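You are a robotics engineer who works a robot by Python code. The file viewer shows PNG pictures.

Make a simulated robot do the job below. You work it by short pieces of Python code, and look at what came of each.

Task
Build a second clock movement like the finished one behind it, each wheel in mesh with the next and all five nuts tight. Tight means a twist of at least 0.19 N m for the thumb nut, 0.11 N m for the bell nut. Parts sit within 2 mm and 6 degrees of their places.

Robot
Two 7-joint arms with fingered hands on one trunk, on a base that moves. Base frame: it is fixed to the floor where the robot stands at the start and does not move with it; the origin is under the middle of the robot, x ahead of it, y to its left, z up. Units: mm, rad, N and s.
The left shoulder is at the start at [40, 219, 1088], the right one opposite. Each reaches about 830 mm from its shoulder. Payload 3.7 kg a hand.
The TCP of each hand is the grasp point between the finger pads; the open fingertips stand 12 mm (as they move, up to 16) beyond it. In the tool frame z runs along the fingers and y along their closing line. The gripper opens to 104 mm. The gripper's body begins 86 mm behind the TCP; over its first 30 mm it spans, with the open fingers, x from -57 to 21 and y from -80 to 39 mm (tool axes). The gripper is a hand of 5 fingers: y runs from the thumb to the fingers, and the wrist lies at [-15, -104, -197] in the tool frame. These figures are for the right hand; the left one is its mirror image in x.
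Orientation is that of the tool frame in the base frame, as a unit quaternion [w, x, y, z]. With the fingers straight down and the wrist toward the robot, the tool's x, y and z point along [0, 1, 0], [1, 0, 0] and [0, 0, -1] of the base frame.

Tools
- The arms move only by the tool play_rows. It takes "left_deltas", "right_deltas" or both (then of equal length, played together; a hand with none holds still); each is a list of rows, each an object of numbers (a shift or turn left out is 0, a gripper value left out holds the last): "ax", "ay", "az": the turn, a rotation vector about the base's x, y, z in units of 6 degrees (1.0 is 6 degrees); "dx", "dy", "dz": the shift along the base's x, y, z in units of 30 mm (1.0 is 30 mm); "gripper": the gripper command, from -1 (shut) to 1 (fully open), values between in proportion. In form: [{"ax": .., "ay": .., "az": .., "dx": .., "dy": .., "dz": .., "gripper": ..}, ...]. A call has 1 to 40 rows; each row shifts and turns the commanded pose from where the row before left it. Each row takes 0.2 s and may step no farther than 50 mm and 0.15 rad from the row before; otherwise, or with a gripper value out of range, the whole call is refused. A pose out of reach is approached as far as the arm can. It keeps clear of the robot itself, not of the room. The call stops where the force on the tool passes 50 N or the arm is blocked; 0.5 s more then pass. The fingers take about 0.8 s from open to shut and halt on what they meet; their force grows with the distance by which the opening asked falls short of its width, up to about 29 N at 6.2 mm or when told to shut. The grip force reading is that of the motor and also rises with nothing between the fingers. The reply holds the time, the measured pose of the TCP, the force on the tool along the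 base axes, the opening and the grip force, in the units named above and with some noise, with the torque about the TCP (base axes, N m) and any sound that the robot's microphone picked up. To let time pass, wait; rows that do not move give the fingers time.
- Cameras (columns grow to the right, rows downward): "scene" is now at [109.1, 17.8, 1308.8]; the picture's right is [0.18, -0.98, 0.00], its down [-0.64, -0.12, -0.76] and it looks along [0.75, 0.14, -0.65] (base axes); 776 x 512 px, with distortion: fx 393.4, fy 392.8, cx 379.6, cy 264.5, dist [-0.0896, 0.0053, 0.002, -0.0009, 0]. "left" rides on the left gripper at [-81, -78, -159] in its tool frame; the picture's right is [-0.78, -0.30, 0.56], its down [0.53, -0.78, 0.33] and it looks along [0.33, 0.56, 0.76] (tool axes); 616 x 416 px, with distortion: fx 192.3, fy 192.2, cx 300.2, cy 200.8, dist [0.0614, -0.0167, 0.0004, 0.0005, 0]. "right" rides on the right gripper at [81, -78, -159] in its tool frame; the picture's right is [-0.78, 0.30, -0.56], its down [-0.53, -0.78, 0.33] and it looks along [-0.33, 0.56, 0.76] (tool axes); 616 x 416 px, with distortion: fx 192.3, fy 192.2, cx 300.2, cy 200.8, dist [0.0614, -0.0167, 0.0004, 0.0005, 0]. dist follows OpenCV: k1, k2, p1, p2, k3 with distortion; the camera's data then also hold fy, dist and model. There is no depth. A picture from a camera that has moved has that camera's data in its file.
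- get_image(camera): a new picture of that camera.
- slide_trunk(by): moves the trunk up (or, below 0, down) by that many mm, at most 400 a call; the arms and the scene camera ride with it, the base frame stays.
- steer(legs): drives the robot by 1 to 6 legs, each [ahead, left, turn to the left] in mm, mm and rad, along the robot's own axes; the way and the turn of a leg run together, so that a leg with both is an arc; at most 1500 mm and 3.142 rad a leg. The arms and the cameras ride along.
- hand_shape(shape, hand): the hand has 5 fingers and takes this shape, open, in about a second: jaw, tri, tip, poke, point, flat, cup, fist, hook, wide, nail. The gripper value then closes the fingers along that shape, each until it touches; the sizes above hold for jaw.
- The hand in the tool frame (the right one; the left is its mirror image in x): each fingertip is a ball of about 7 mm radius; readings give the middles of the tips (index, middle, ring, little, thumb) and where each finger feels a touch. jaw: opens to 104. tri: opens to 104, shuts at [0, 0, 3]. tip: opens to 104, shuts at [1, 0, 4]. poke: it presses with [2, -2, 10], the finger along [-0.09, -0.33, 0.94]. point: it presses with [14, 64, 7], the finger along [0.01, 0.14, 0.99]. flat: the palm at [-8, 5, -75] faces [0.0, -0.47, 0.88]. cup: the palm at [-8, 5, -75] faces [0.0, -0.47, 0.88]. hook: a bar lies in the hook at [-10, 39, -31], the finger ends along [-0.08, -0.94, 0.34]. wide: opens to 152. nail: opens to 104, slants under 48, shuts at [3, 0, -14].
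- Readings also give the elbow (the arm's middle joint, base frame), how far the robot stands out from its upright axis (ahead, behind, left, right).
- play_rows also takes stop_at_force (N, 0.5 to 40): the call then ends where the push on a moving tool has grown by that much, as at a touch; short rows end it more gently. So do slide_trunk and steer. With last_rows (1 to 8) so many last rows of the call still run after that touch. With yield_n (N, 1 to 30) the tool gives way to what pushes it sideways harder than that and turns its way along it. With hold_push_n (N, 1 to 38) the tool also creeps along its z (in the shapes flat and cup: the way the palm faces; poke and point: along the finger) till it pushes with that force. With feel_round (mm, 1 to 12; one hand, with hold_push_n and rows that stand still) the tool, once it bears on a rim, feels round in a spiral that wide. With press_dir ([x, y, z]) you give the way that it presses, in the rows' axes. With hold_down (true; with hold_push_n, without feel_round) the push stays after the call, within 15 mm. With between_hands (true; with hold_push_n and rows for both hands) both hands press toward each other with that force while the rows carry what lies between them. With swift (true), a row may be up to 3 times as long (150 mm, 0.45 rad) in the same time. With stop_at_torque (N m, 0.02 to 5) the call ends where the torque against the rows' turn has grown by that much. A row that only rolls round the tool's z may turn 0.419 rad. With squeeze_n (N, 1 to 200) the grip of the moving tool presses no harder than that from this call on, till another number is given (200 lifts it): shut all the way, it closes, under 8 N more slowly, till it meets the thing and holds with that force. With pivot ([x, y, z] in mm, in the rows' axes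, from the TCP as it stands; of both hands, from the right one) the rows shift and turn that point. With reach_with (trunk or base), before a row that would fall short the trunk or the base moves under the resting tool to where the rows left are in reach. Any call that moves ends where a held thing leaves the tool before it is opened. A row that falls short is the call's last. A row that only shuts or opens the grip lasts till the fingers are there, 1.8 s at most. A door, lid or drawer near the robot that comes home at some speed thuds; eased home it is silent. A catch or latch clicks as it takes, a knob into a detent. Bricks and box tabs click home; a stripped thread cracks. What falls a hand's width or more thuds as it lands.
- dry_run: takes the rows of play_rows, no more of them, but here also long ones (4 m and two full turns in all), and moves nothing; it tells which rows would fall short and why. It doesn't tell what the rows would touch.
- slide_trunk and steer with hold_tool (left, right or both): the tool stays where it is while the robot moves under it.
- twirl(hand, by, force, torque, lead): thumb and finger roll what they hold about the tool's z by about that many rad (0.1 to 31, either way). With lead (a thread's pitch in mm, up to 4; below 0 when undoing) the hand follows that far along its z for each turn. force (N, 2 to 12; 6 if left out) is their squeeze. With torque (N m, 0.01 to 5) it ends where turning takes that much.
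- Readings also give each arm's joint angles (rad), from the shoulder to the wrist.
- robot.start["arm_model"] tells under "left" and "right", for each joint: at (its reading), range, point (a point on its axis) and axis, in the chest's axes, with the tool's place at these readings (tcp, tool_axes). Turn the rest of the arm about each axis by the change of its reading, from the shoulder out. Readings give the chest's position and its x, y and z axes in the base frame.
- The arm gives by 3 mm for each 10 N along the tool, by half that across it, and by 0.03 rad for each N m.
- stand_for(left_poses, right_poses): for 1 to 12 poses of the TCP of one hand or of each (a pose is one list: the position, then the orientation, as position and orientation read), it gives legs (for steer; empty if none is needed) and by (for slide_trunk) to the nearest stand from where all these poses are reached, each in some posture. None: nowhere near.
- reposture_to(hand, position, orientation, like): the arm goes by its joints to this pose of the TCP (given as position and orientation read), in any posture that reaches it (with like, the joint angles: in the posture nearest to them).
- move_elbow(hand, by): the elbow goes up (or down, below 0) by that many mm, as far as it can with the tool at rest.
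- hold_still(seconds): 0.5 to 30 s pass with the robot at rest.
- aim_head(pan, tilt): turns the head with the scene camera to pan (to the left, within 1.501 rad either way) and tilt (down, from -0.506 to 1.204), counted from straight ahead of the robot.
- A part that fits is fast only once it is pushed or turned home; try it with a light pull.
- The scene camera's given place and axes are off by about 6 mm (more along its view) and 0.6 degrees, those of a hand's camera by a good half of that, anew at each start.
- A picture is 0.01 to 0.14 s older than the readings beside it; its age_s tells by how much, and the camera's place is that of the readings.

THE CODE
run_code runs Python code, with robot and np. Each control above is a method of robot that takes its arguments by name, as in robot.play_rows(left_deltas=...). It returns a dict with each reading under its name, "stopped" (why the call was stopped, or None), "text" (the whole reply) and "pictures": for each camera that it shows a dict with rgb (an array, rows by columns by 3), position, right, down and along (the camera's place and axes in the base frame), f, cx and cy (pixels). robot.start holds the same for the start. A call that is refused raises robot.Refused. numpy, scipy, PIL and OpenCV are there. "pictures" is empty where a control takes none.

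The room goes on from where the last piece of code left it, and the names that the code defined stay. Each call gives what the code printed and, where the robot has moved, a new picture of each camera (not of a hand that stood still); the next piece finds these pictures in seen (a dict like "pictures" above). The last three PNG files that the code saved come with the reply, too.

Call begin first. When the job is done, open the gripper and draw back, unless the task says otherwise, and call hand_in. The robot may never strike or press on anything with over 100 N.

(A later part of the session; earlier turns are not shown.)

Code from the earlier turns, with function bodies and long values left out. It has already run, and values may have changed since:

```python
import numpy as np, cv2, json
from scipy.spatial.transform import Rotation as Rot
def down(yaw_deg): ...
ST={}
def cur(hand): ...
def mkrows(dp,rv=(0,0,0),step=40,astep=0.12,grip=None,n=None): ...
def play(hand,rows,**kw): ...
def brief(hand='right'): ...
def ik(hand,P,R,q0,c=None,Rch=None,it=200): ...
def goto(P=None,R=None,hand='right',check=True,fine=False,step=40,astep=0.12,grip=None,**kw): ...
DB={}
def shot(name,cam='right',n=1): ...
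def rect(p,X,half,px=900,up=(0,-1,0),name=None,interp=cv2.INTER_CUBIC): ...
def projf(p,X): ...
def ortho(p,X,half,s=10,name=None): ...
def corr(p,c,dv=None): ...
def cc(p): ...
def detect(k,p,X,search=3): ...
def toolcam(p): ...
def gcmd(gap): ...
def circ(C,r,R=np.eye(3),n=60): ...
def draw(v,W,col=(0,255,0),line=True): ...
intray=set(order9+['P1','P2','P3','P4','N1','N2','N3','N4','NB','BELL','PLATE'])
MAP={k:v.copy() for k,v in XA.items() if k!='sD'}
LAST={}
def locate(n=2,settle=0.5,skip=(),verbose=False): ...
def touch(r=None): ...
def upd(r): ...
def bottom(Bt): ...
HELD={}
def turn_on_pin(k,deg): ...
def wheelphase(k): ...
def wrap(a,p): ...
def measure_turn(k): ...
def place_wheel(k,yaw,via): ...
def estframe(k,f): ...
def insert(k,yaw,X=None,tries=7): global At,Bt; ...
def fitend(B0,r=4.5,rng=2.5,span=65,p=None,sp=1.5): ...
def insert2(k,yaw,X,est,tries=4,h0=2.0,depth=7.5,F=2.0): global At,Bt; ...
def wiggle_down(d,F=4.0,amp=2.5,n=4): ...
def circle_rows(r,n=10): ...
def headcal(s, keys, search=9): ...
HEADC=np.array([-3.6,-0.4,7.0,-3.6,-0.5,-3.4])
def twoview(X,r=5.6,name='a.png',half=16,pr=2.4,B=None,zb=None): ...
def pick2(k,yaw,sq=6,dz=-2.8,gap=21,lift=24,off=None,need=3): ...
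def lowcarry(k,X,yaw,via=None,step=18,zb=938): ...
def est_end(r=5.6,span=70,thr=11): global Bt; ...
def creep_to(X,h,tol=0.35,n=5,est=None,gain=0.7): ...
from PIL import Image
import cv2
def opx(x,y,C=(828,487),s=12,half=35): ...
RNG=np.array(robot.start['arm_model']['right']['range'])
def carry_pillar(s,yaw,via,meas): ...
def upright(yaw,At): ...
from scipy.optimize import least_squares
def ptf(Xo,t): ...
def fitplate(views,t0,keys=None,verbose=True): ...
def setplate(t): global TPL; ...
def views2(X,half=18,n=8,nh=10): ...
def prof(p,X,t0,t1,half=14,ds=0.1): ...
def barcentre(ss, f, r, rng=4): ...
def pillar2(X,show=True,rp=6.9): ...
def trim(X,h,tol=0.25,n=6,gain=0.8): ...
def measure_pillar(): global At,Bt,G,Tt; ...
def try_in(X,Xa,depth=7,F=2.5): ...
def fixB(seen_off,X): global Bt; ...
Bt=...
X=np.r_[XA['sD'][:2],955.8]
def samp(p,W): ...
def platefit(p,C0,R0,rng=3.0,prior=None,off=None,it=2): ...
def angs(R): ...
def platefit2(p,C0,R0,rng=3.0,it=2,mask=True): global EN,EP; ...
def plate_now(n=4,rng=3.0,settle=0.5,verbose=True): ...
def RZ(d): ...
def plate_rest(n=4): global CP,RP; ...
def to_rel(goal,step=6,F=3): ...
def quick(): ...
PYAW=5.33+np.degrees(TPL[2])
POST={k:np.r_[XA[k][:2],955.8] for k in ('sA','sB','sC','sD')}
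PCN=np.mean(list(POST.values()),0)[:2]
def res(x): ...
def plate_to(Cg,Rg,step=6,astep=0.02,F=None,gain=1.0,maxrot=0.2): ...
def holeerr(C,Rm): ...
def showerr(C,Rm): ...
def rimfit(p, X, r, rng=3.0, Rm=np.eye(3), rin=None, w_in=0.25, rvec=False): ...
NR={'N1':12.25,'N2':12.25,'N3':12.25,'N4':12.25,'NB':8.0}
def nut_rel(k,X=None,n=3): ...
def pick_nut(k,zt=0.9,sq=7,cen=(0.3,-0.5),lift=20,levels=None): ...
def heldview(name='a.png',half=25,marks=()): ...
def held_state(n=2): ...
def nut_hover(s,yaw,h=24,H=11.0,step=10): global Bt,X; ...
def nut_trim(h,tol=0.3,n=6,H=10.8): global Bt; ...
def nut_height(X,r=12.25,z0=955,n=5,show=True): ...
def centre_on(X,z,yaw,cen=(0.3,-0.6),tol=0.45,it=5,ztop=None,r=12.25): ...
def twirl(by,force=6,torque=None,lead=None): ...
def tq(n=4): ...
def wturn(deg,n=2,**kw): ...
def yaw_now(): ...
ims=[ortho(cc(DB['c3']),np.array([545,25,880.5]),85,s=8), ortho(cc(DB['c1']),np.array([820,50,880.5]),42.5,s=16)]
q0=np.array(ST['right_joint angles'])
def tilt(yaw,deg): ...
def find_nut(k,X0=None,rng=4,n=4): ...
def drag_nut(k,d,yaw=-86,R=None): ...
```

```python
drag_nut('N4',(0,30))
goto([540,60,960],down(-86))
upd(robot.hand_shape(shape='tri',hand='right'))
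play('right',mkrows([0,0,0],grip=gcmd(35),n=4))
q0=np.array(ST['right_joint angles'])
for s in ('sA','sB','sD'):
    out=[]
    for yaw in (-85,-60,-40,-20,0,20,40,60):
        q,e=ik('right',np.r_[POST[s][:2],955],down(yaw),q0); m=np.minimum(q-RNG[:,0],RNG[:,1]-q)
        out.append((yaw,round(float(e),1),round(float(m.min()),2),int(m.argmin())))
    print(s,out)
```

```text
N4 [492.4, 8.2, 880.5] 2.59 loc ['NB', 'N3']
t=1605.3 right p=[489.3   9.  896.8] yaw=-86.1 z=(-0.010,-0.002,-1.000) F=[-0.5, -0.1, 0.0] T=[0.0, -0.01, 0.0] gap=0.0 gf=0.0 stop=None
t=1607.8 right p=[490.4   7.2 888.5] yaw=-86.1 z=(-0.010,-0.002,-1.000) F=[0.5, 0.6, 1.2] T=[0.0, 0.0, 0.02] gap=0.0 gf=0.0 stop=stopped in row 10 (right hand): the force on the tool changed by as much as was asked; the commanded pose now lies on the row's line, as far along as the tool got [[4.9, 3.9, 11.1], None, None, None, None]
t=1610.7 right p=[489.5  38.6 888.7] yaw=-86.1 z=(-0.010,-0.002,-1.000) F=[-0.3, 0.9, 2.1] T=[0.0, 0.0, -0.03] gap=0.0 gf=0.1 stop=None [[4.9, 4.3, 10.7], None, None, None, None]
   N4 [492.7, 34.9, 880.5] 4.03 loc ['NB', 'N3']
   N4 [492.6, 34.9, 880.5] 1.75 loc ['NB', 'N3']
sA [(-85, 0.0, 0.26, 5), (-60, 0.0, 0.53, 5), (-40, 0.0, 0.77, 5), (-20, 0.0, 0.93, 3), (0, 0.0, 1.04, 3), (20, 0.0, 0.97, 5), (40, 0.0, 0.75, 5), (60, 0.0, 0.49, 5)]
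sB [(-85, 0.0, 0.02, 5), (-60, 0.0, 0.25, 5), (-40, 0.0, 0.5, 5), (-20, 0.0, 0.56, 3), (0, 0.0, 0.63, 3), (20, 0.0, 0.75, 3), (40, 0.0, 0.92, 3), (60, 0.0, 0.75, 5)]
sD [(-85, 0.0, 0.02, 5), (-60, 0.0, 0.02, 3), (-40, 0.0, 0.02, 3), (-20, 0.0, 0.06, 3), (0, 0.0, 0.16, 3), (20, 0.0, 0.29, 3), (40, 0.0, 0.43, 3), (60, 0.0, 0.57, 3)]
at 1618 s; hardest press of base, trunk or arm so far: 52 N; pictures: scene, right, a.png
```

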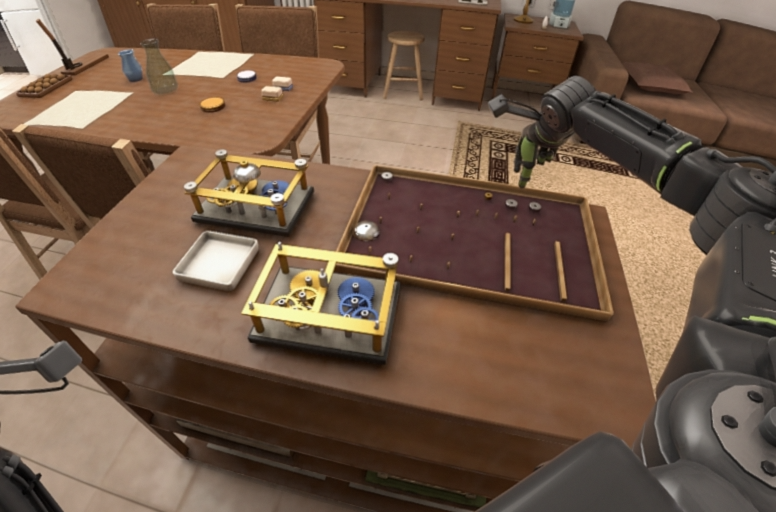

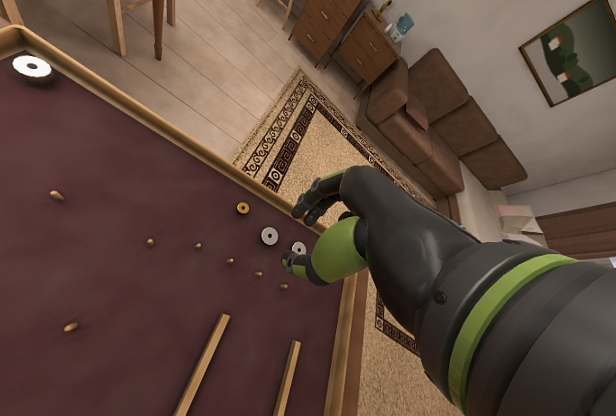

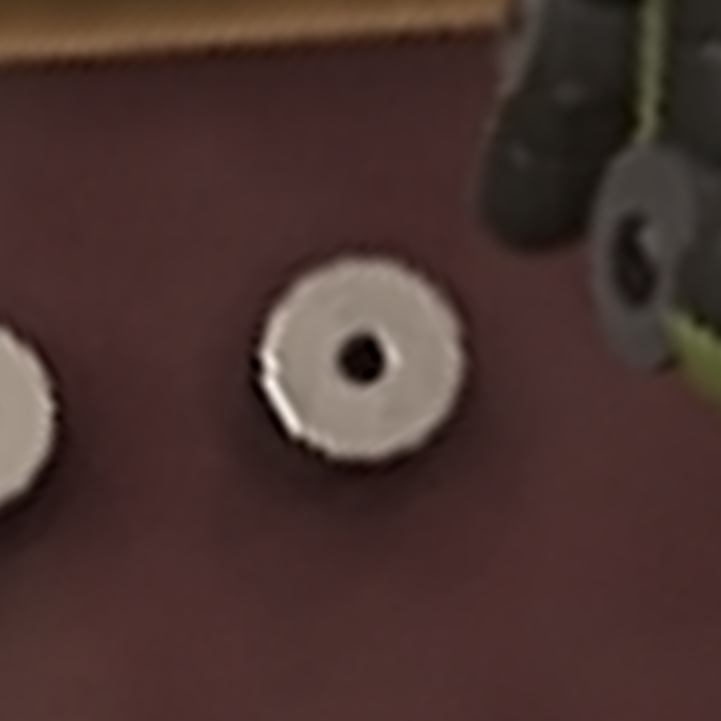

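```python
def pick_nut2(k,yaw,sq=7,cen=(-0.2,-0.3),gap=35,lift=24):
    play('right',mkrows([0,0,0],grip=gcmd(gap),n=2))
    assert goto(MAP[k]+[0,0,42],down(yaw),step=25,astep=0.12)
    Xn,q_=find_nut(k); assert q_>1.6
    for z_,tol in ((14,0.9),(1.8,0.5)):
        for i in range(4):
            T,q_=nut_rel(k,Xn)
            assert q_>1.35
            e=T-np.array([cen[0],cen[1],z_])
            if np.abs(e[:2]).max()<tol and abs(e[2])<1.3: break
            play('right',mkrows(LAST['R']@e*(1 if abs(e[2])>2 else 0.85),step=5),stop_at_force=3)
            if ST['stopped']: print(brief(),touch()); break
    play('right',mkrows([0,0,-6],n=9),stop_at_force=2.2); print(brief(),touch())
    T,q_=nut_rel(k,Xn)
    play('right',mkrows([0,0,0],n=3),hold_push_n=3,press_dir=[0,0,-1])
    play('right',mkrows([0,0,0],grip=-1,n=1)+mkrows([0,0,0],n=3),hold_push_n=3,press_dir=[0,0,-1],squeeze_n=sq); print(brief(),touch())
    T,q_=nut_rel(k,Xn)
    tc=touch()
    if not tc or sum(t is not None for t in tc)<3: return False
    HELD.update(k=k,top=T)
    MAP.pop(k,None); intray.discard(k)
    play('right',mkrows([0,0,lift],step=4))
    upd(robot.hold_still(seconds=0.5))
    held_state(4)
    tc=touch()
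    return bool(tc) and sum(t is not None for t in tc)==3
print(pick_nut2('N4',-86))
locate(n=4); Tt,q_=rimfit(toolcam(LAST['p']),HELD['top'],12.25,rin=3.2)
heldview(marks=[(Tt,12.3),(Tt+[0,0,11],12.3)])
```

```text
N4 [492.6, 34.9, 880.5] 2.59 loc ['NB', 'N3']
   nut in tool [0.94, 0.43, 38.6] q 2.36 loc 2 z 919.1 read 919.2
   nut in tool [-0.56, 0.91, 16.18] q 2.45 loc 2 z 896.7 read 896.4
   nut in tool [0.84, -0.99, 12.77] q 2.48 loc 2 z 893.3 read 892.9
   nut in tool [-0.17, -0.69, 14.29] q 2.54 loc 2 z 894.8 read 894.4
   nut in tool [-0.11, -0.69, 14.2] q 2.51 loc 2 z 894.7 read 894.3
   nut in tool [-0.25, -0.09, 3.2] q 2.58 loc 2 z 883.7 read 883.8
   nut in tool [-0.0, -0.15, 0.83] q 2.55 loc 2 z 881.3 read 881.3
t=1630.6 right p=[492.1  34.9 876.8] yaw=-86.0 z=(-0.000,0.008,-1.000) F=[-0.4, 0.0, 0.2] T=[0.01, 0.03, 0.02] gap=35.4 gf=0.1 stop=stopped in row 9 (right hand): the force on the tool changed by as much as was asked; the commanded pose now lies on the row's line, as far along as the tool got [None, None, None, None, [4.1, -29.6, 11.8]]
   nut in tool [-0.16, 0.43, -3.77] q 2.59 loc 2 z 876.7 read 876.8
t=1633.4 right p=[492.3  34.4 876.8] yaw=-86.0 z=(0.004,0.004,-1.000) F=[0.6, 0.5, 2.2] T=[-0.01, 0.0, -0.02] gap=19.0 gf=7.2 stop=None [[5.7, 9.6, 4.9], [-8.5, 11.7, 7.1], None, None, [1.3, -17.3, 5.5]]
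   nut in tool [0.04, -1.37, -3.82] q 2.45 loc 2 z 876.7 read 876.1
  t 1636.2 top [-0.3, -1.7, -3.8] 2.2 gap 18.0 gf 7.1 [[5.6, 9.4, 3.8], [-6.5, 10.7, 3.6], [-0.9, -12.5, 3.3]] [[8.7, 14.4, 3.6], [-9.4, 15.8, 4.5], [0.1, -18.3, 3.5]] None
True
at 1637 s; hardest press of base, trunk or arm so far: 52 N; pictures: scene, right, a.png
```

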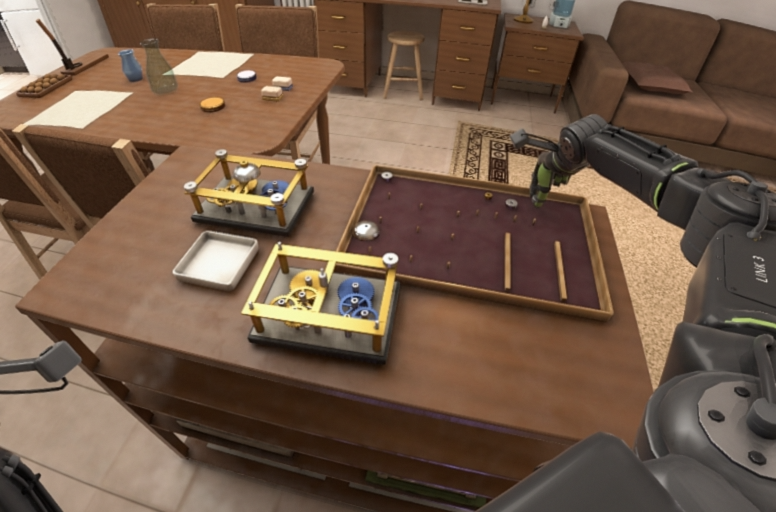

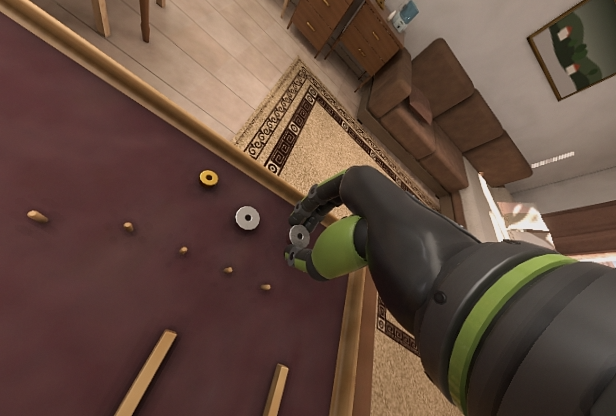

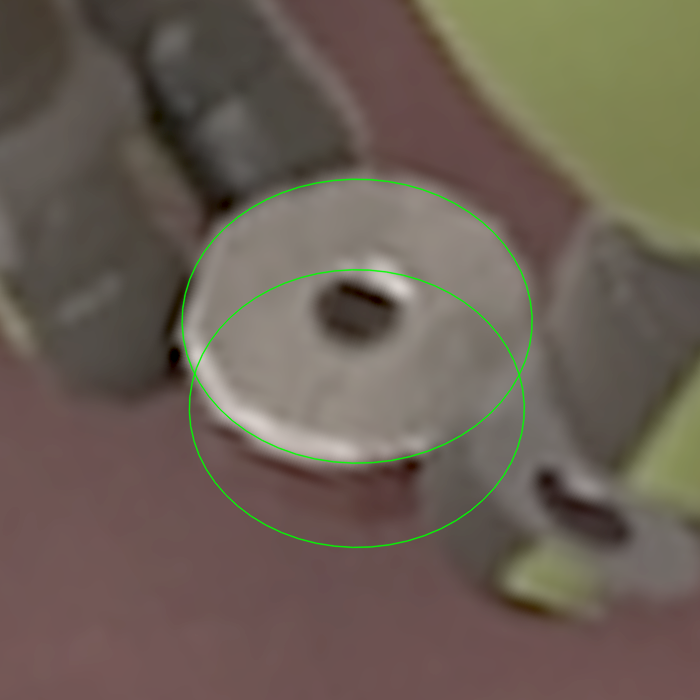

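```python
HELD['top']=np.array([-0.9,-1.0,-2.3])
ok=goto([740,240,905],down(-55),step=12,astep=0.05); held_state()
ok=ok and goto([760,265,998],down(-45),step=12,astep=0.05); held_state()
ok=ok and goto([895,490,998],down(10),step=12,astep=0.05); held_state()
assert ok
nut_hover('sB',10)
```

```text
t 1642.5 top [-1.5, -0.4, -2.3] 2.3 gap 18.0 gf 6.9 [[5.7, 9.9, 3.9], [-7.3, 11.2, 3.8], [-2.0, -12.4, 3.0]] [[8.7, 14.4, 3.6], [-9.4, 15.8, 4.5], [-0.9, -17.8, 3.0]] None
  t 1644.9 top [-1.8, -0.5, -2.3] 2.2 gap 18.1 gf 6.4 [[5.7, 9.4, 3.6], [-7.3, 11.0, 3.8], [-1.9, -13.4, 2.8]] [[8.7, 13.0, 4.4], [-9.4, 15.8, 4.5], [-0.9, -17.8, 3.0]] None
  t 1649.7 top [-1.5, -0.9, -2.3] 2.3 gap 16.7 gf 4.9 [[6.0, 9.1, 4.3], [-6.2, 10.6, 4.0], [-0.9, -13.5, 3.2]] [[9.4, 13.6, 4.0], [-9.4, 15.8, 4.5], [0.5, -19.0, 2.3]] None
loc [901.6 507.1 989.8] read [901.1 508.2 988.1] cam [901.6 507.1 989.8] n 0 rms 0.00
top [-1.4 -1.  -2.3] 2.02 [[5.1, 9.3, 4.3], [-5.2, 10.2, 3.1], None, None, [-0.9, -14.2, 3.2]] []
at 1651 s; hardest press of base, trunk or arm so far: 52 N; pictures: scene, right, a.png
```

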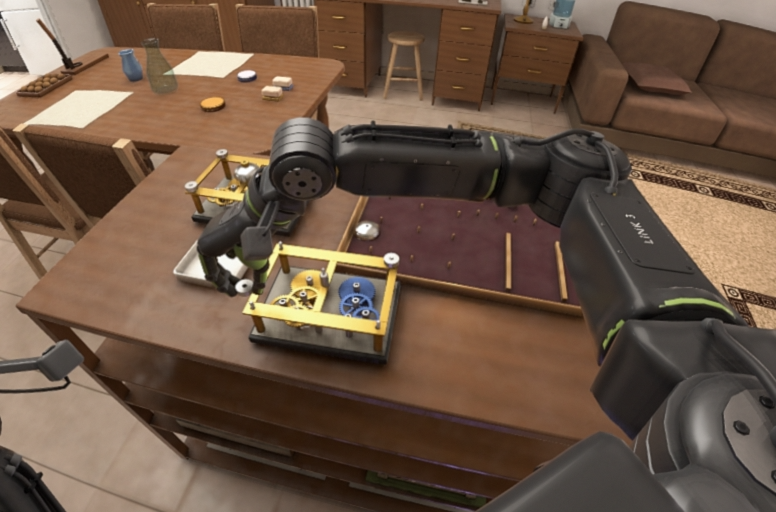

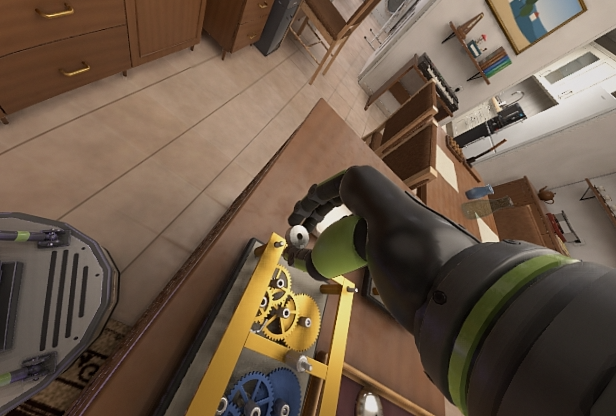

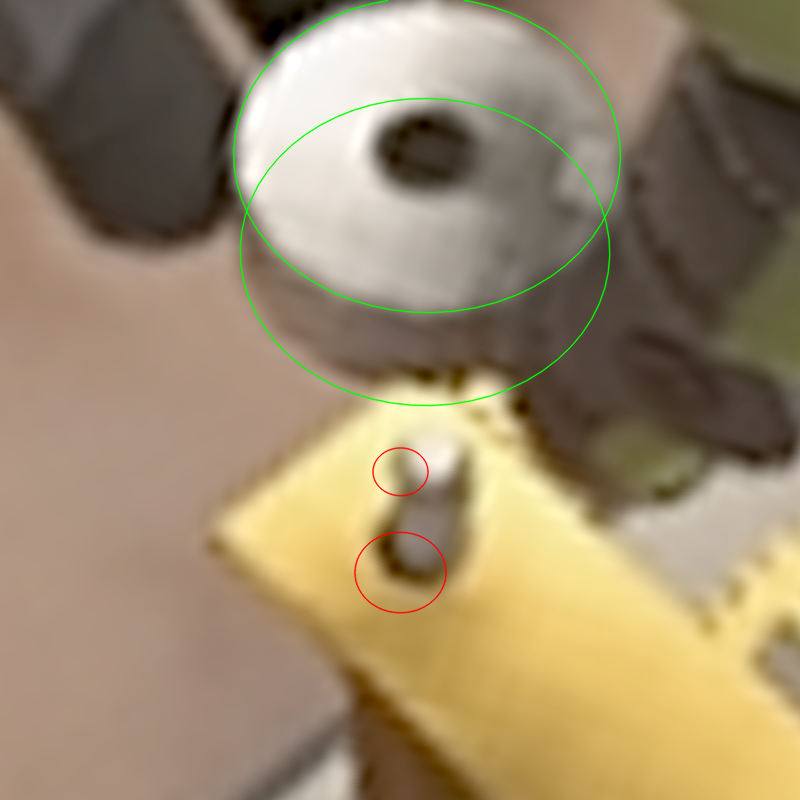

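```python
p=LAST['p']
C,Rm,inf=platefit2(p,np.r_[PCN,940.3],RZ(PYAW),rng=5,it=3); print(C,angs(Rm),inf['n'],inf['rms'])
for k in MAP:
    d=detect(k,p,MAP[k],6)
    if d is not None: print(k,round(d[1],2),np.round(d[2]-MAP[k],1))
ps=corr(shot('tmp2','scene',4),np.zeros(6),HEADC)
o=ortho(ps,np.array([816,434,940.3]),150,s=4).copy()
for k in POST: cv2.circle(o,opx(POST[k][0],POST[k][1],(816,434),4,150),12,(255,0,0),1)
Image.fromarray(o).save('a.png')
```

```text
[816.1 431.4 941.9] [-0.23, -0.14, 7.53] 52 0.15256849409152634
BELL 0.36 [-2.2 -4.4  0. ]
N1 0 [ 6.5 -6.5  0. ]
NB 0 [ 1.1 -6.5  0. ]
a_G2 0.99 [-0.6 -3.5  0. ]
a_B2 0 [6.6 2.8 0. ]
a_G3 0.99 [-0.5 -3.1  0. ]
f_NB 0 [-6.5  2.4  0. ]
f_N3 0.66 [3.5 4.8 0. ]
f_B2 0 [ 6.1 -6.6  0. ]
f_B3 0 [ 6.6 -4.1  0. ]
a_B3 0 [ 6.6 -6.6  0. ]
a_G4 0.91 [-0.4 -3.7  0. ]
a_FLY 0.89 [-1.1 -3.7  0. ]
N3 0 [ 6.5 -6.5  0. ]
at 1651 s; hardest press of base, trunk or arm so far: 52 N; pictures: a.png
```

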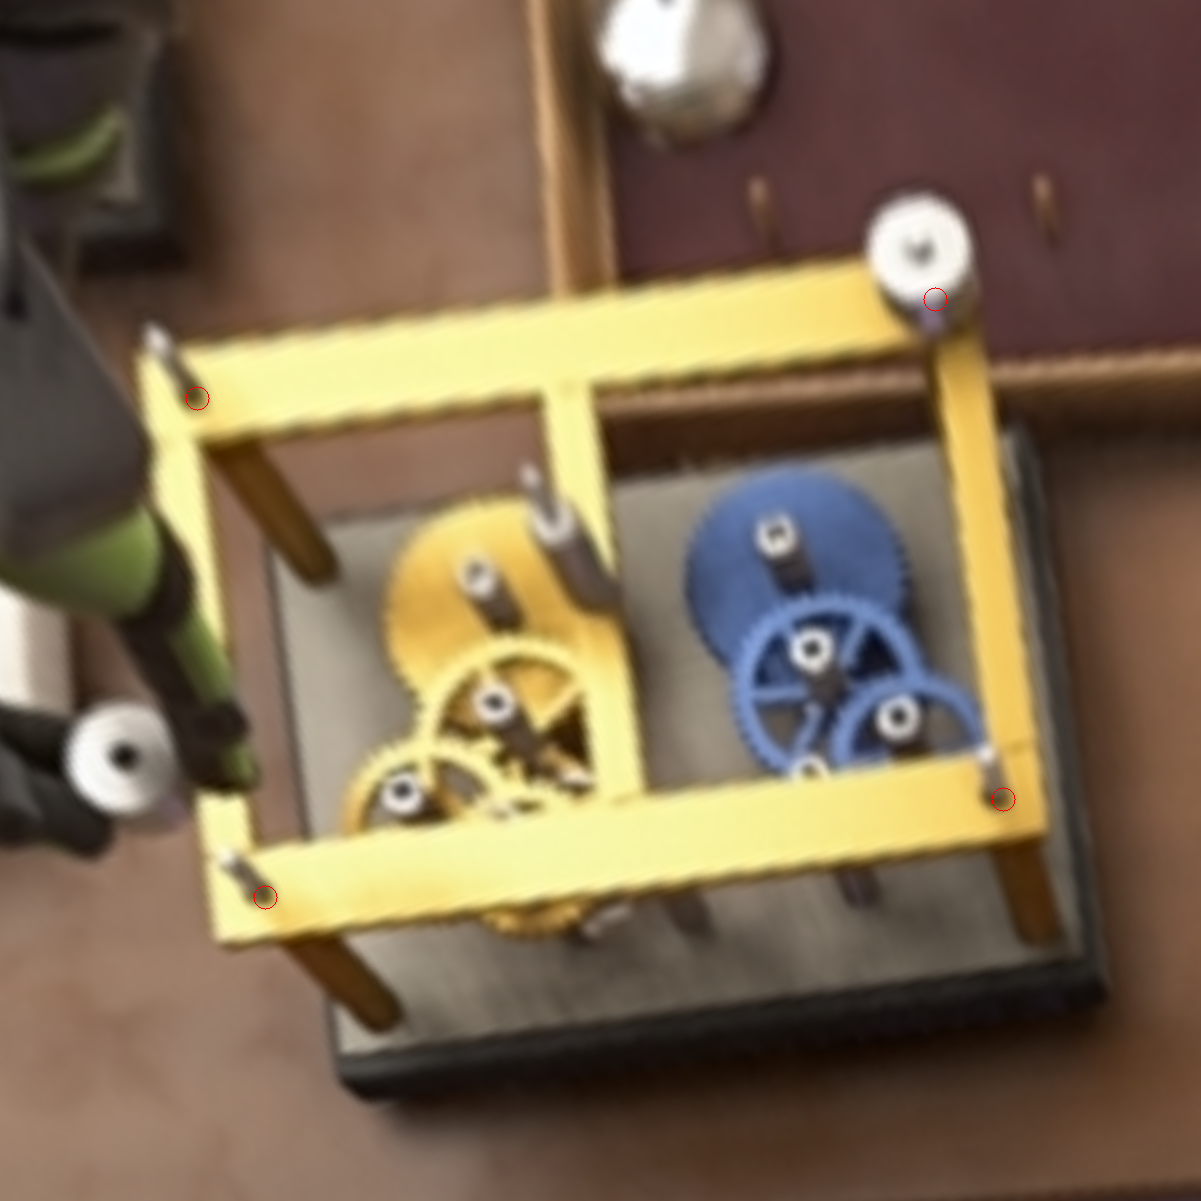

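```python
locate_old=locate
def movecam(p,x):
    q=dict(p); Rr=Rot.from_rotvec(x[3:])
    q['position']=p['position']+x[:3]
    for a in ('right','down','along'): q[a]=Rr.apply(p[a])
    return q
def locate(n=2,settle=0.5,skip=(),verbose=False):
    out=locate_old(n,settle,skip,verbose)
    if len(LAST['ob'])>=4: return out
    p0=cc(DB['last']); p=p0; tc=toolcam(p0)
    Rct=np.c_[tc['right'],tc['down'],tc['along']]
    def toolpose(q):
        R=np.c_[q['right'],q['down'],q['along']]@Rct.T
        return q['position']-R@tc['position'],R
    Pr,Rr_=cur('right'); x=np.zeros(6); obs={}
    for search,thr in ((6,0.85),(2.5,0.8)):
        obs={}
        for k in MAP:
            if k in skip: continue
            if np.linalg.norm(MAP[k]-p['position'])>420: continue
            d=detect(k,p,MAP[k],search)
            if d is not None and d[1]>thr: obs[k]=d[0]
        if len(obs)<3: return out
        W=np.array([MAP[k] for k in obs]); U=np.array(list(obs.values()))
        def res(x):
            q=movecam(p0,x); P,R=toolpose(q)
            return np.r_[((projf(q,W)-U)/0.2).ravel(),x[:3]/2.5,x[3:]/0.003,(P[2]-Pr[2])/1.0]
        s_=least_squares(res,x,loss='soft_l1'); x=s_.x; p=movecam(p0,x)
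    if len(obs)>len(LAST['ob']):
        P,R=toolpose(p); LAST.update(P=P,R=R,p=p,ob=obs)
        if verbose: print('loc2',P,list(obs),np.round(np.abs(s_.fun[:2*len(obs)]).max()*0.2,2))
    return out
def postview(name='a.png'):
    k=HELD['k']
    v=rect(LAST['p'],X+[0,0,10],28,800,up=(0,0,1))
    v['rgb']=(255*(v['rgb']/255.)**0.7).astype(np.uint8)
    draw(v,circ(X,2.0),(255,0,0)); draw(v,circ(X-[0,0,15.5],3.5),(255,0,0))
    draw(v,circ(bottom(Bt)-LAST['R']@np.array([0,0,10.8]),NR[k])); draw(v,circ(bottom(Bt),NR[k]))
    Image.fromarray(v['rgb']).save(name)
locate(n=6,verbose=True); print(bottom(Bt)-X)
postview()
```

```text
loc [901.6 506.9 989.8] read [901.1 508.  988.1] cam [901.6 506.9 989.8] n 0 rms 0.00
loc2 [902.3 509.6 988.5] ['a_G2', 'a_G3', 'a_G4', 'a_FLY'] 0.3
[ 1.9 -0.3 24. ]
at 1652 s; hardest press of base, trunk or arm so far: 52 N; pictures: scene, a.png
```

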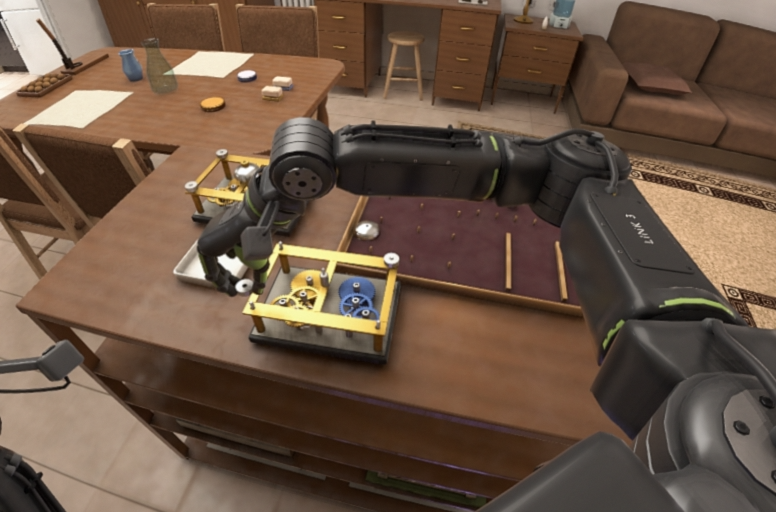

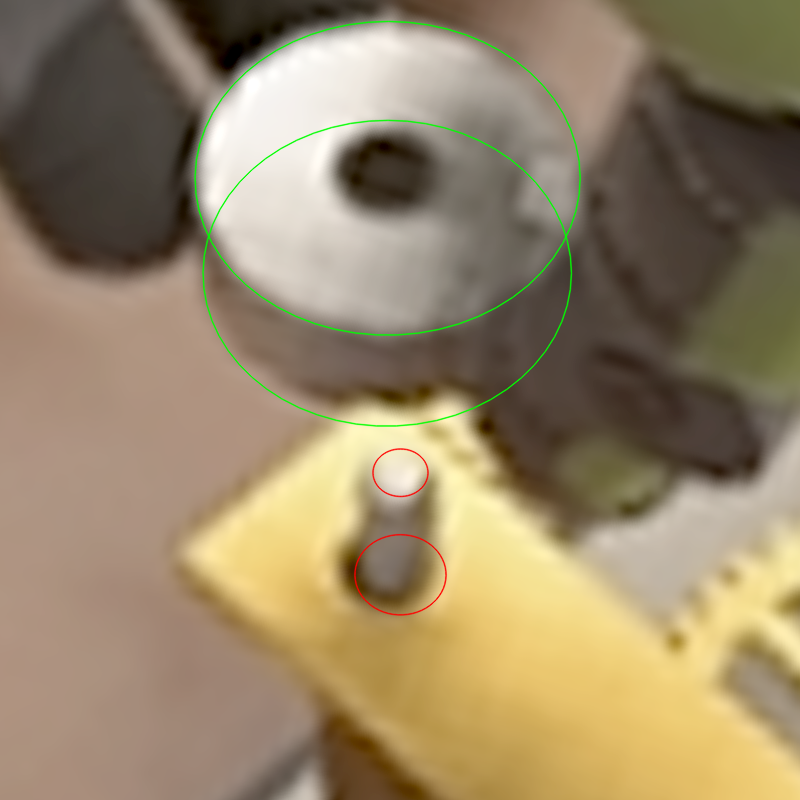

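```python
def nut_down(maxdepth=14,F=3.0):
    play('right',mkrows([0,0,-7],n=9),stop_at_force=2.5); print(brief())
    locate(n=3); e=bottom(Bt)-X; print('   ',e)
    if e[2]>-3: return False
    for i in range(4):
        upd(robot.hold_still(seconds=0.5)); F_=np.array(ST['right_mean force'])
        d=np.r_[np.clip(F_[:2]*0.3,-1,1),0]
        if np.linalg.norm(F_[:2])>1.2: play('right',mkrows(d,n=1))
        z0=cur('right')[0][2]
        play('right',mkrows([0,0,-5],n=7),stop_at_force=F); st=ST['stopped']
        upd(robot.hold_still(seconds=0.5))
        locate(n=3); e=bottom(Bt)-X; print('   ',e,ST['right_mean force'],bool(st),[t for t in (touch() or []) if t])
        if st and z0-cur('right')[0][2]<1.5: break
        if e[2]<-maxdepth: break
    return True
nut_trim(2.0,tol=0.4)
print(nut_down())
Tt,q_=rimfit(toolcam(LAST['p']),HELD['top'],12.25,rin=3.2); print(Tt)
heldview(marks=[(Tt,12.3)])
```

```text
trim [1.93, -0.35, 22.18] [-1.4, -0.9, -2.3] 1.8 4
   trim [1.03, 0.04, 1.11] [-1.7, -0.6, -2.3] 1.7 3
   trim [-0.24, 0.25, -0.56] [-1.7, -0.4, -2.3] 1.7 2
t=1657.2 right p=[898.8 509.8 963.2] yaw=9.8 z=(-0.000,0.003,-1.000) F=[1.3, -0.3, -1.0] T=[0.01, 0.0, -0.01] gap=15.8 gf=7.2 stop=stopped in row 7 (right hand): the force on the tool changed by as much as was asked; the commanded pose now lies on the row's line, as far along as the tool got
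    [ 0.1  0.1 -0.9]
False
[-1.6 -0.4 -2.3]
at 1658 s; hardest press of base, trunk or arm so far: 52 N; pictures: scene, right, a.png
```

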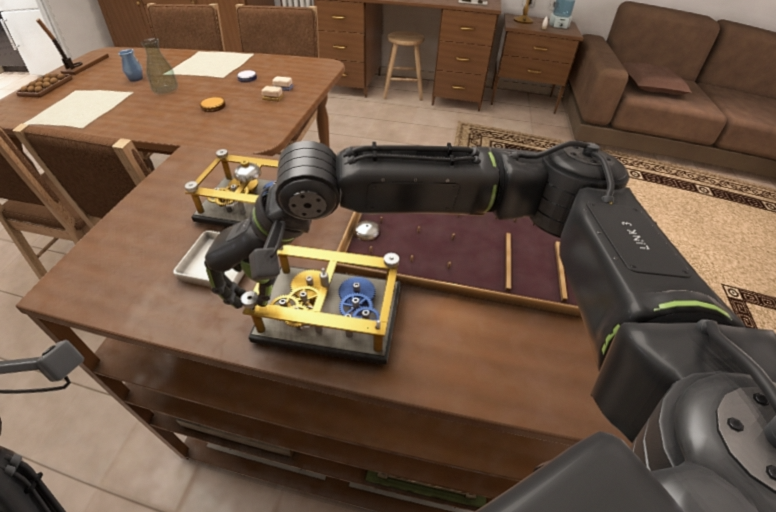

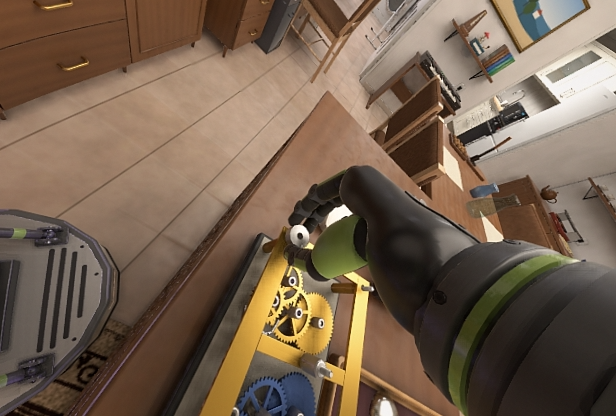

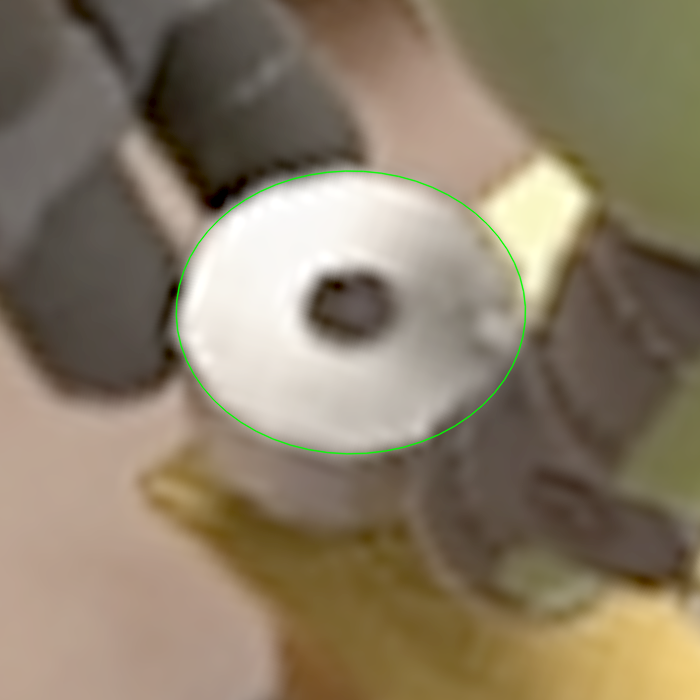

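```python
upd(robot.hold_still(seconds=1.0)); F_=np.array(ST['right_mean force']); print(ST['right_mean force'])
d=F_[:2]/max(np.linalg.norm(F_[:2]),0.5)*0.6
play('right',mkrows([d[0],d[1],0],n=1))
print(nut_down())
Tt,q_=rimfit(toolcam(LAST['p']),HELD['top'],12.25,rin=3.2); print(Tt)
heldview(marks=[(Tt,12.3)])
```

```text
[0.45, 0.01, 0.05]
t=1661.7 right p=[899.  508.3 958.2] yaw=9.8 z=(0.001,0.007,-1.000) F=[0.5, -0.3, -0.1] T=[0.04, 0.04, 0.0] gap=17.6 gf=6.8 stop=None
    [ 0.2  0.4 -6.5]
    [  0.8  -0.  -11.2] [1.56, -1.27, -0.89] True [[6.1, 10.3, 3.4], [-7.3, 12.5, 3.9], [-1.6, -11.8, 3.1]]
    [  1.2  -0.4 -11.3] [0.67, -1.73, -0.82] True [[5.8, 9.6, 4.2], [-7.1, 11.1, 3.9], [-0.9, -11.9, 3.3]]
True
[-2.  -0.3 -2.3]
at 1669 s; hardest press of base, trunk or arm so far: 52 N; pictures: scene, right, a.png
```

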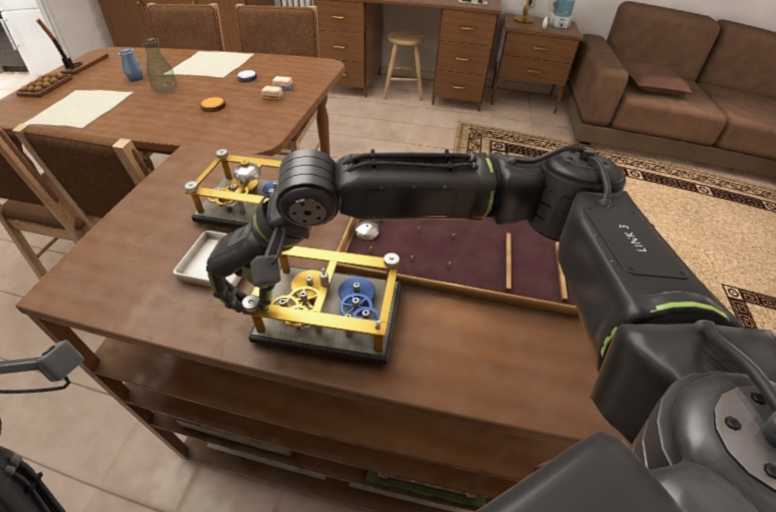

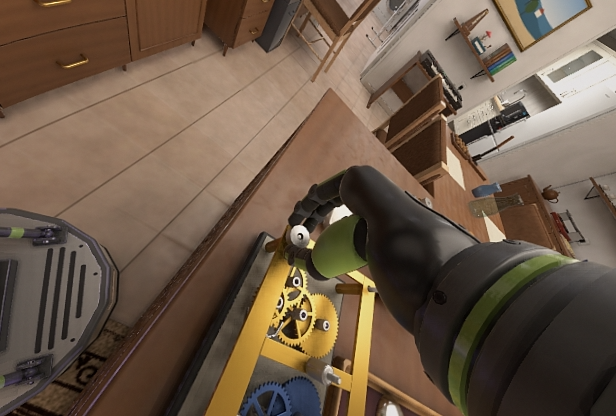

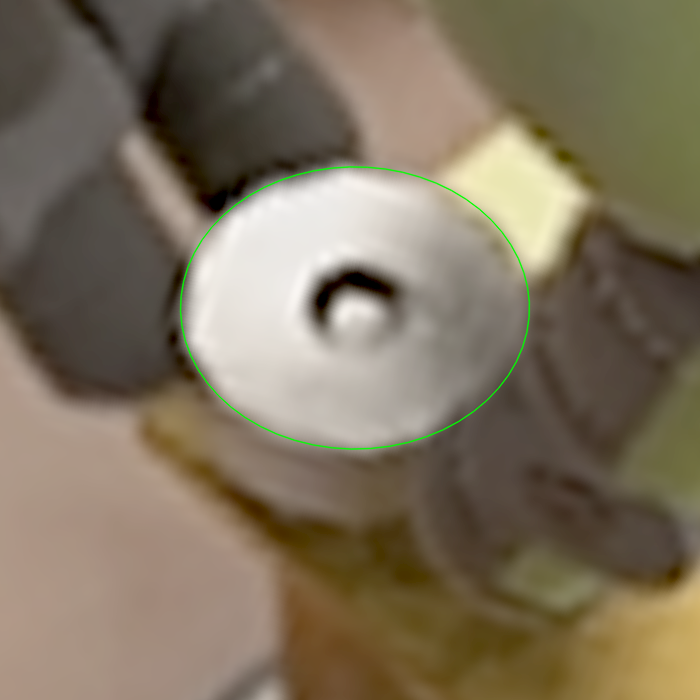

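```python
def run_down(X,yaw,zs=(954.3,952.8,951.8,951.8),ztop0=957.3,r=12.25,gap=34,tq_=0.07,force=7):
    play('right',mkrows([0,0,0],grip=gcmd(gap),n=3)); upd(robot.hold_still(seconds=0.5))
    play('right',mkrows([0,0,25],step=8),stop_at_force=4)
    upd(robot.hand_shape(shape='tip',hand='right'))
    play('right',mkrows([0,0,0],grip=gcmd(gap),n=4))
    z,Xd=nut_height(X,r=r,z0=ztop0,show=False)
    centre_on(X,zs[0],yaw,ztop=ztop0,r=r)
    for i,z_ in enumerate(zs):
        if i: play('right',mkrows([0,0,z_-zs[i-1]],n=1),stop_at_force=3) if z_!=zs[i-1] else None
        r_=twirl(6.3,force=force,torque=tq_)
        if r_['stopped']: break
    play('right',mkrows([0,0,0],grip=gcmd(gap+2),n=2))
    play('right',mkrows([0,0,28],step=8),stop_at_force=4); print(brief())
    return nut_height(X,r=r,z0=ztop0-4.5)
run_down(X,10)
```

```text
nut top z 957.56 lateral -0.52 q 2.0 loc 4
   centre [0.49, -2.49, -24.35] [-0.3, 0.2, 0.3] 4
   centre [0.02, -0.19, -0.25] [-0.5, 0.1, 0.1] 2
time: 1701.6 | right_position: [899.0, 507.0, 953.8] | right_ft_force: [-0.2, 0.4, -0.4] | right_ft_torque: [0.02, 0.01, -0.01] | right_finger_gap: 25.0 | right_finger_force: 0.1 | right_fingertips: [[6.9, 20.4, 4.0], [-9.2, -3.3, -50.3], [-25.2, -5.6, -58.4], [-35.8, -8.3, -65.5], [-7.9, -20.0, 3.2]] | fingers rolled: 6.301 | strokes: 10
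time: 1722.9 | right_position: [898.8, 506.1, 951.9] | right_ft_force: [0.4, 0.5, -0.8] | right_ft_torque: [-0.03, 0.01, 0.01] | right_finger_gap: 28.2 | right_finger_force: 0.1 | right_fingertips: [[5.5, 21.5, 4.0], [-8.3, -2.4, -50.8], [-24.0, -5.7, -59.2], [-36.5, -6.1, -65.6], [-5.2, -20.3, 2.4]] | fingers rolled: 6.248 | strokes: 9
time: 1742.2 | right_position: [899.3, 506.1, 951.7] | right_ft_force: [0.0, 0.0, -0.3] | right_ft_torque: [-0.01, 0.02, -0.01] | right_finger_gap: 31.9 | right_finger_force: 0.0 | right_fingertips: [[0.3, 21.6, 4.0], [-9.1, -2.6, -52.7], [-25.0, -7.2, -59.0], [-37.0, -8.4, -64.8], [1.0, -22.0, 2.1]] | fingers rolled: 5.882 | strokes: 8 | stopped: the twist at the wrist rose to the torque asked for
t=1744.6 right p=[900.1 507.2 980.1] yaw=10.1 z=(0.000,0.000,-1.000) F=[-0.8, -0.1, 0.1] T=[0.0, 0.02, 0.01] gap=35.6 gf=0.0 stop=None
   nut top z 953.29 lateral -0.24 q 2.2 loc 4
at 1745 s; hardest press of base, trunk or arm so far: 52 N; pictures: scene, right, a.png
```

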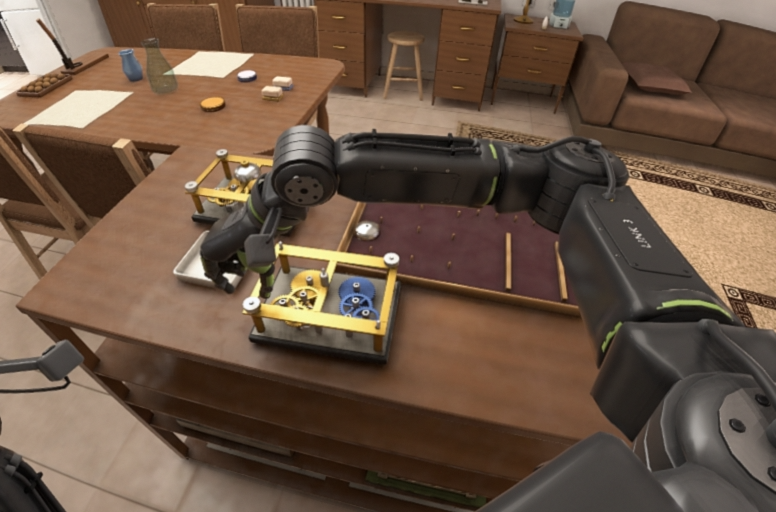

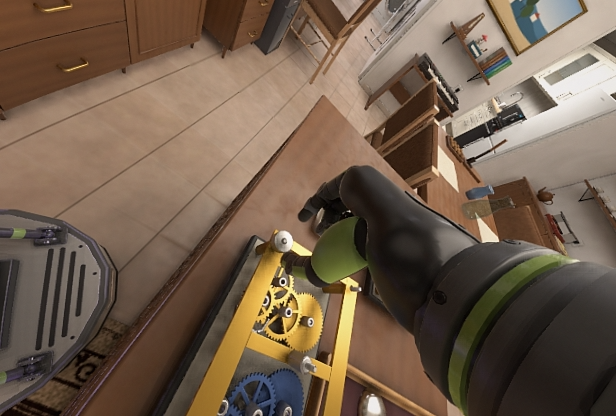

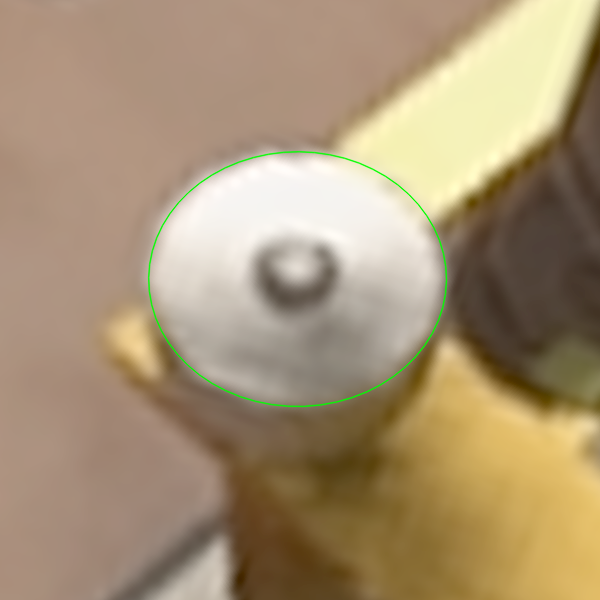

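```python
def tighten(X,yaw0,goal=0.26,z=950.9,ztop=953.0,r=12.25,gap=35,sq=20,span=60,step=5,shape=True):
    if shape:
        upd(robot.hand_shape(shape='tri',hand='right'))
    play('right',mkrows([0,0,0],grip=gcmd(gap),n=4))
    assert goto(np.r_[X[:2],z+28],down(yaw0),astep=0.1)
    centre_on(X,z+14,yaw0,cen=(-0.3,-0.8),ztop=ztop,tol=0.7,it=3,r=r)
    centre_on(X,z,yaw0,cen=(-0.3,-0.8),ztop=ztop,tol=0.55,it=4,r=r)
    T0,F0=tq(4); print(brief(),touch(),'T0 %.3f'%T0[2])
    play('right',mkrows([0,0,0],grip=-1,n=1),squeeze_n=sq)
    T,F=tq(3); print(np.round(T,3).tolist(),F,brief(),touch())
    best=0
    while yaw_now()>yaw0-span:
        wturn(-step if best<goal*0.8 else -step*0.6)
        T,F=tq(2 if best<goal*0.65 else 4)
        tc=[t for t in (touch() or []) if t]
        print('yaw %.1f Tz %.3f'%(yaw_now(),T[2]),np.round(F,1).tolist(),ST['right_finger_gap'],ST['right_finger_force'],tc,ST['stopped'] or '',[l for l in ST['text'].split('\n') if 'heard' in l] or '')
        if T[2]>goal:
            T2,F=tq(4); print('   again %.3f'%T2[2]); best=max(best,(T[2]+T2[2])/2)
            if best>goal*0.95: break
        best=max(best,T[2]) if T[2]<=goal else best
        if len(tc)<3 or np.linalg.norm(F)>12: print('grip trouble'); break
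    play('right',mkrows([0,0,0],grip=gcmd(gap),n=3)); upd(robot.hold_still(seconds=0.5))
    play('right',mkrows([0,0,32],step=8),stop_at_force=4); print(brief())
    nut_height(X,r=r,z0=ztop)
    return best
print(tighten(X,35))
```

```text
centre [-0.63, -0.67, -13.37] [-0.2, 0.0, -0.2] 4
   centre [0.17, 0.42, 0.38] [-0.2, -0.0, -0.4] 4
   centre [0.18, 0.48, -13.77] [-0.2, -0.0, -0.4] 4
   centre [-0.62, -0.84, 0.29] [-0.2, 0.0, -0.1] 3
   centre [-0.59, 0.2, 0.29] [-0.2, 0.1, -0.1] 2
   centre [1.33, -0.17, -1.09] [-0.1, 0.0, -0.2] 3
t=1758.6 right p=[898.9 507.6 950.4] yaw=35.1 z=(-0.001,0.003,-1.000) F=[0.1, 0.1, -0.3] T=[0.03, 0.0, 0.02] gap=35.1 gf=0.0 stop=None None T0 -0.002
[0.003, 0.027, 0.003] [-2.2  0.   0. ] t=1761.6 right p=[898.9 507.6 949.9] yaw=35.1 z=(-0.001,0.003,-1.000) F=[-2.6, -0.7, -0.3] T=[0.03, 0.03, -0.01] gap=16.5 gf=20.4 stop=None [[5.8, 10.2, 4.3], [-6.2, 11.6, 3.2], None, None, [-0.8, -12.1, 3.1]]
yaw 30.4 Tz 0.050 [-2.9, 1.5, 1.0] 16.4 20.5 [[5.0, 10.2, 4.5], [-6.3, 11.6, 2.4], [-1.6, -12.4, 2.6]]  
yaw 25.4 Tz 0.155 [-3.6, 1.8, 0.6] 16.2 20.1 [[5.8, 9.8, 2.2], [-5.6, 12.2, 3.3], [-1.7, -11.1, 2.2]]  
yaw 20.4 Tz 0.170 [-1.3, 2.6, 0.4] 16.4 19.6 [[6.2, 10.8, 4.0], [-6.0, 12.3, 2.4], [0.1, -12.3, 3.1]]  
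yaw 15.0 Tz 0.155 [-0.8, 3.1, -0.1] 16.4 20.1 [[5.5, 10.9, 3.9], [-5.6, 11.9, 3.0], [-0.2, -12.1, 3.2]]  
yaw 10.1 Tz 0.188 [-0.1, 3.2, -0.1] 16.5 19.8 [[5.8, 11.0, 4.2], [-7.9, 11.5, 2.5], [0.1, -11.7, 3.2]]  
yaw 5.1 Tz 0.153 [-0.1, 2.6, 0.3] 16.3 20.4 [[5.8, 10.5, 3.5], [-6.2, 10.5, 2.1], [0.1, -11.1, 2.4]]  
yaw 0.3 Tz 0.185 [-3.0, 2.8, 0.7] 15.9 20.0 [[5.4, 10.6, 4.2], [-7.7, 10.6, 2.7], [-0.1, -12.4, 3.2]]  
yaw -4.6 Tz 0.245 [-0.6, 2.7, 0.1] 15.8 20.1 [[5.9, 11.4, 4.1], [-6.9, 11.5, 3.1], [-0.1, -12.0, 4.2]]  
yaw -7.5 Tz 0.223 [-0.6, 3.1, -0.1] 15.9 19.7 [[6.3, 11.0, 3.6], [-7.0, 11.0, 2.7], [1.3, -11.9, 3.1]]  
yaw -10.6 Tz 0.237 [-1.0, 4.5, -0.0] 15.9 20.3 [[6.8, 11.4, 3.9], [-6.1, 11.0, 3.0], [0.6, -11.1, 2.8]]  
yaw -13.4 Tz 0.253 [-0.7, 3.1, -0.0] 15.9 19.9 [[5.6, 10.9, 3.9], [-7.4, 11.4, 3.2], [0.1, -11.9, 2.6]]  
yaw -16.4 Tz 0.242 [-0.6, 3.0, 0.3] 15.9 20.2 [[7.8, 11.3, 4.2], [-6.3, 10.5, 2.8], [1.3, -12.2, 2.8]]  
yaw -19.7 Tz 0.263 [0.1, 3.3, 0.1] 15.9 19.9 [[7.8, 10.0, 4.2], [-6.3, 10.5, 2.6], [0.1, -12.1, 3.4]]  
   again 0.265
t=1800.9 right p=[901.1 507.2 982.6] yaw=-20.1 z=(0.004,0.001,-1.000) F=[0.1, 1.0, 0.2] T=[-0.02, -0.02, 0.0] gap=36.3 gf=0.1 stop=None
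   nut top z 952.57 lateral -0.21 q 2.2 loc 4
0.26375000000000004
at 1801 s; hardest press of base, trunk or arm so far: 52 N; pictures: scene, right, a.png
```

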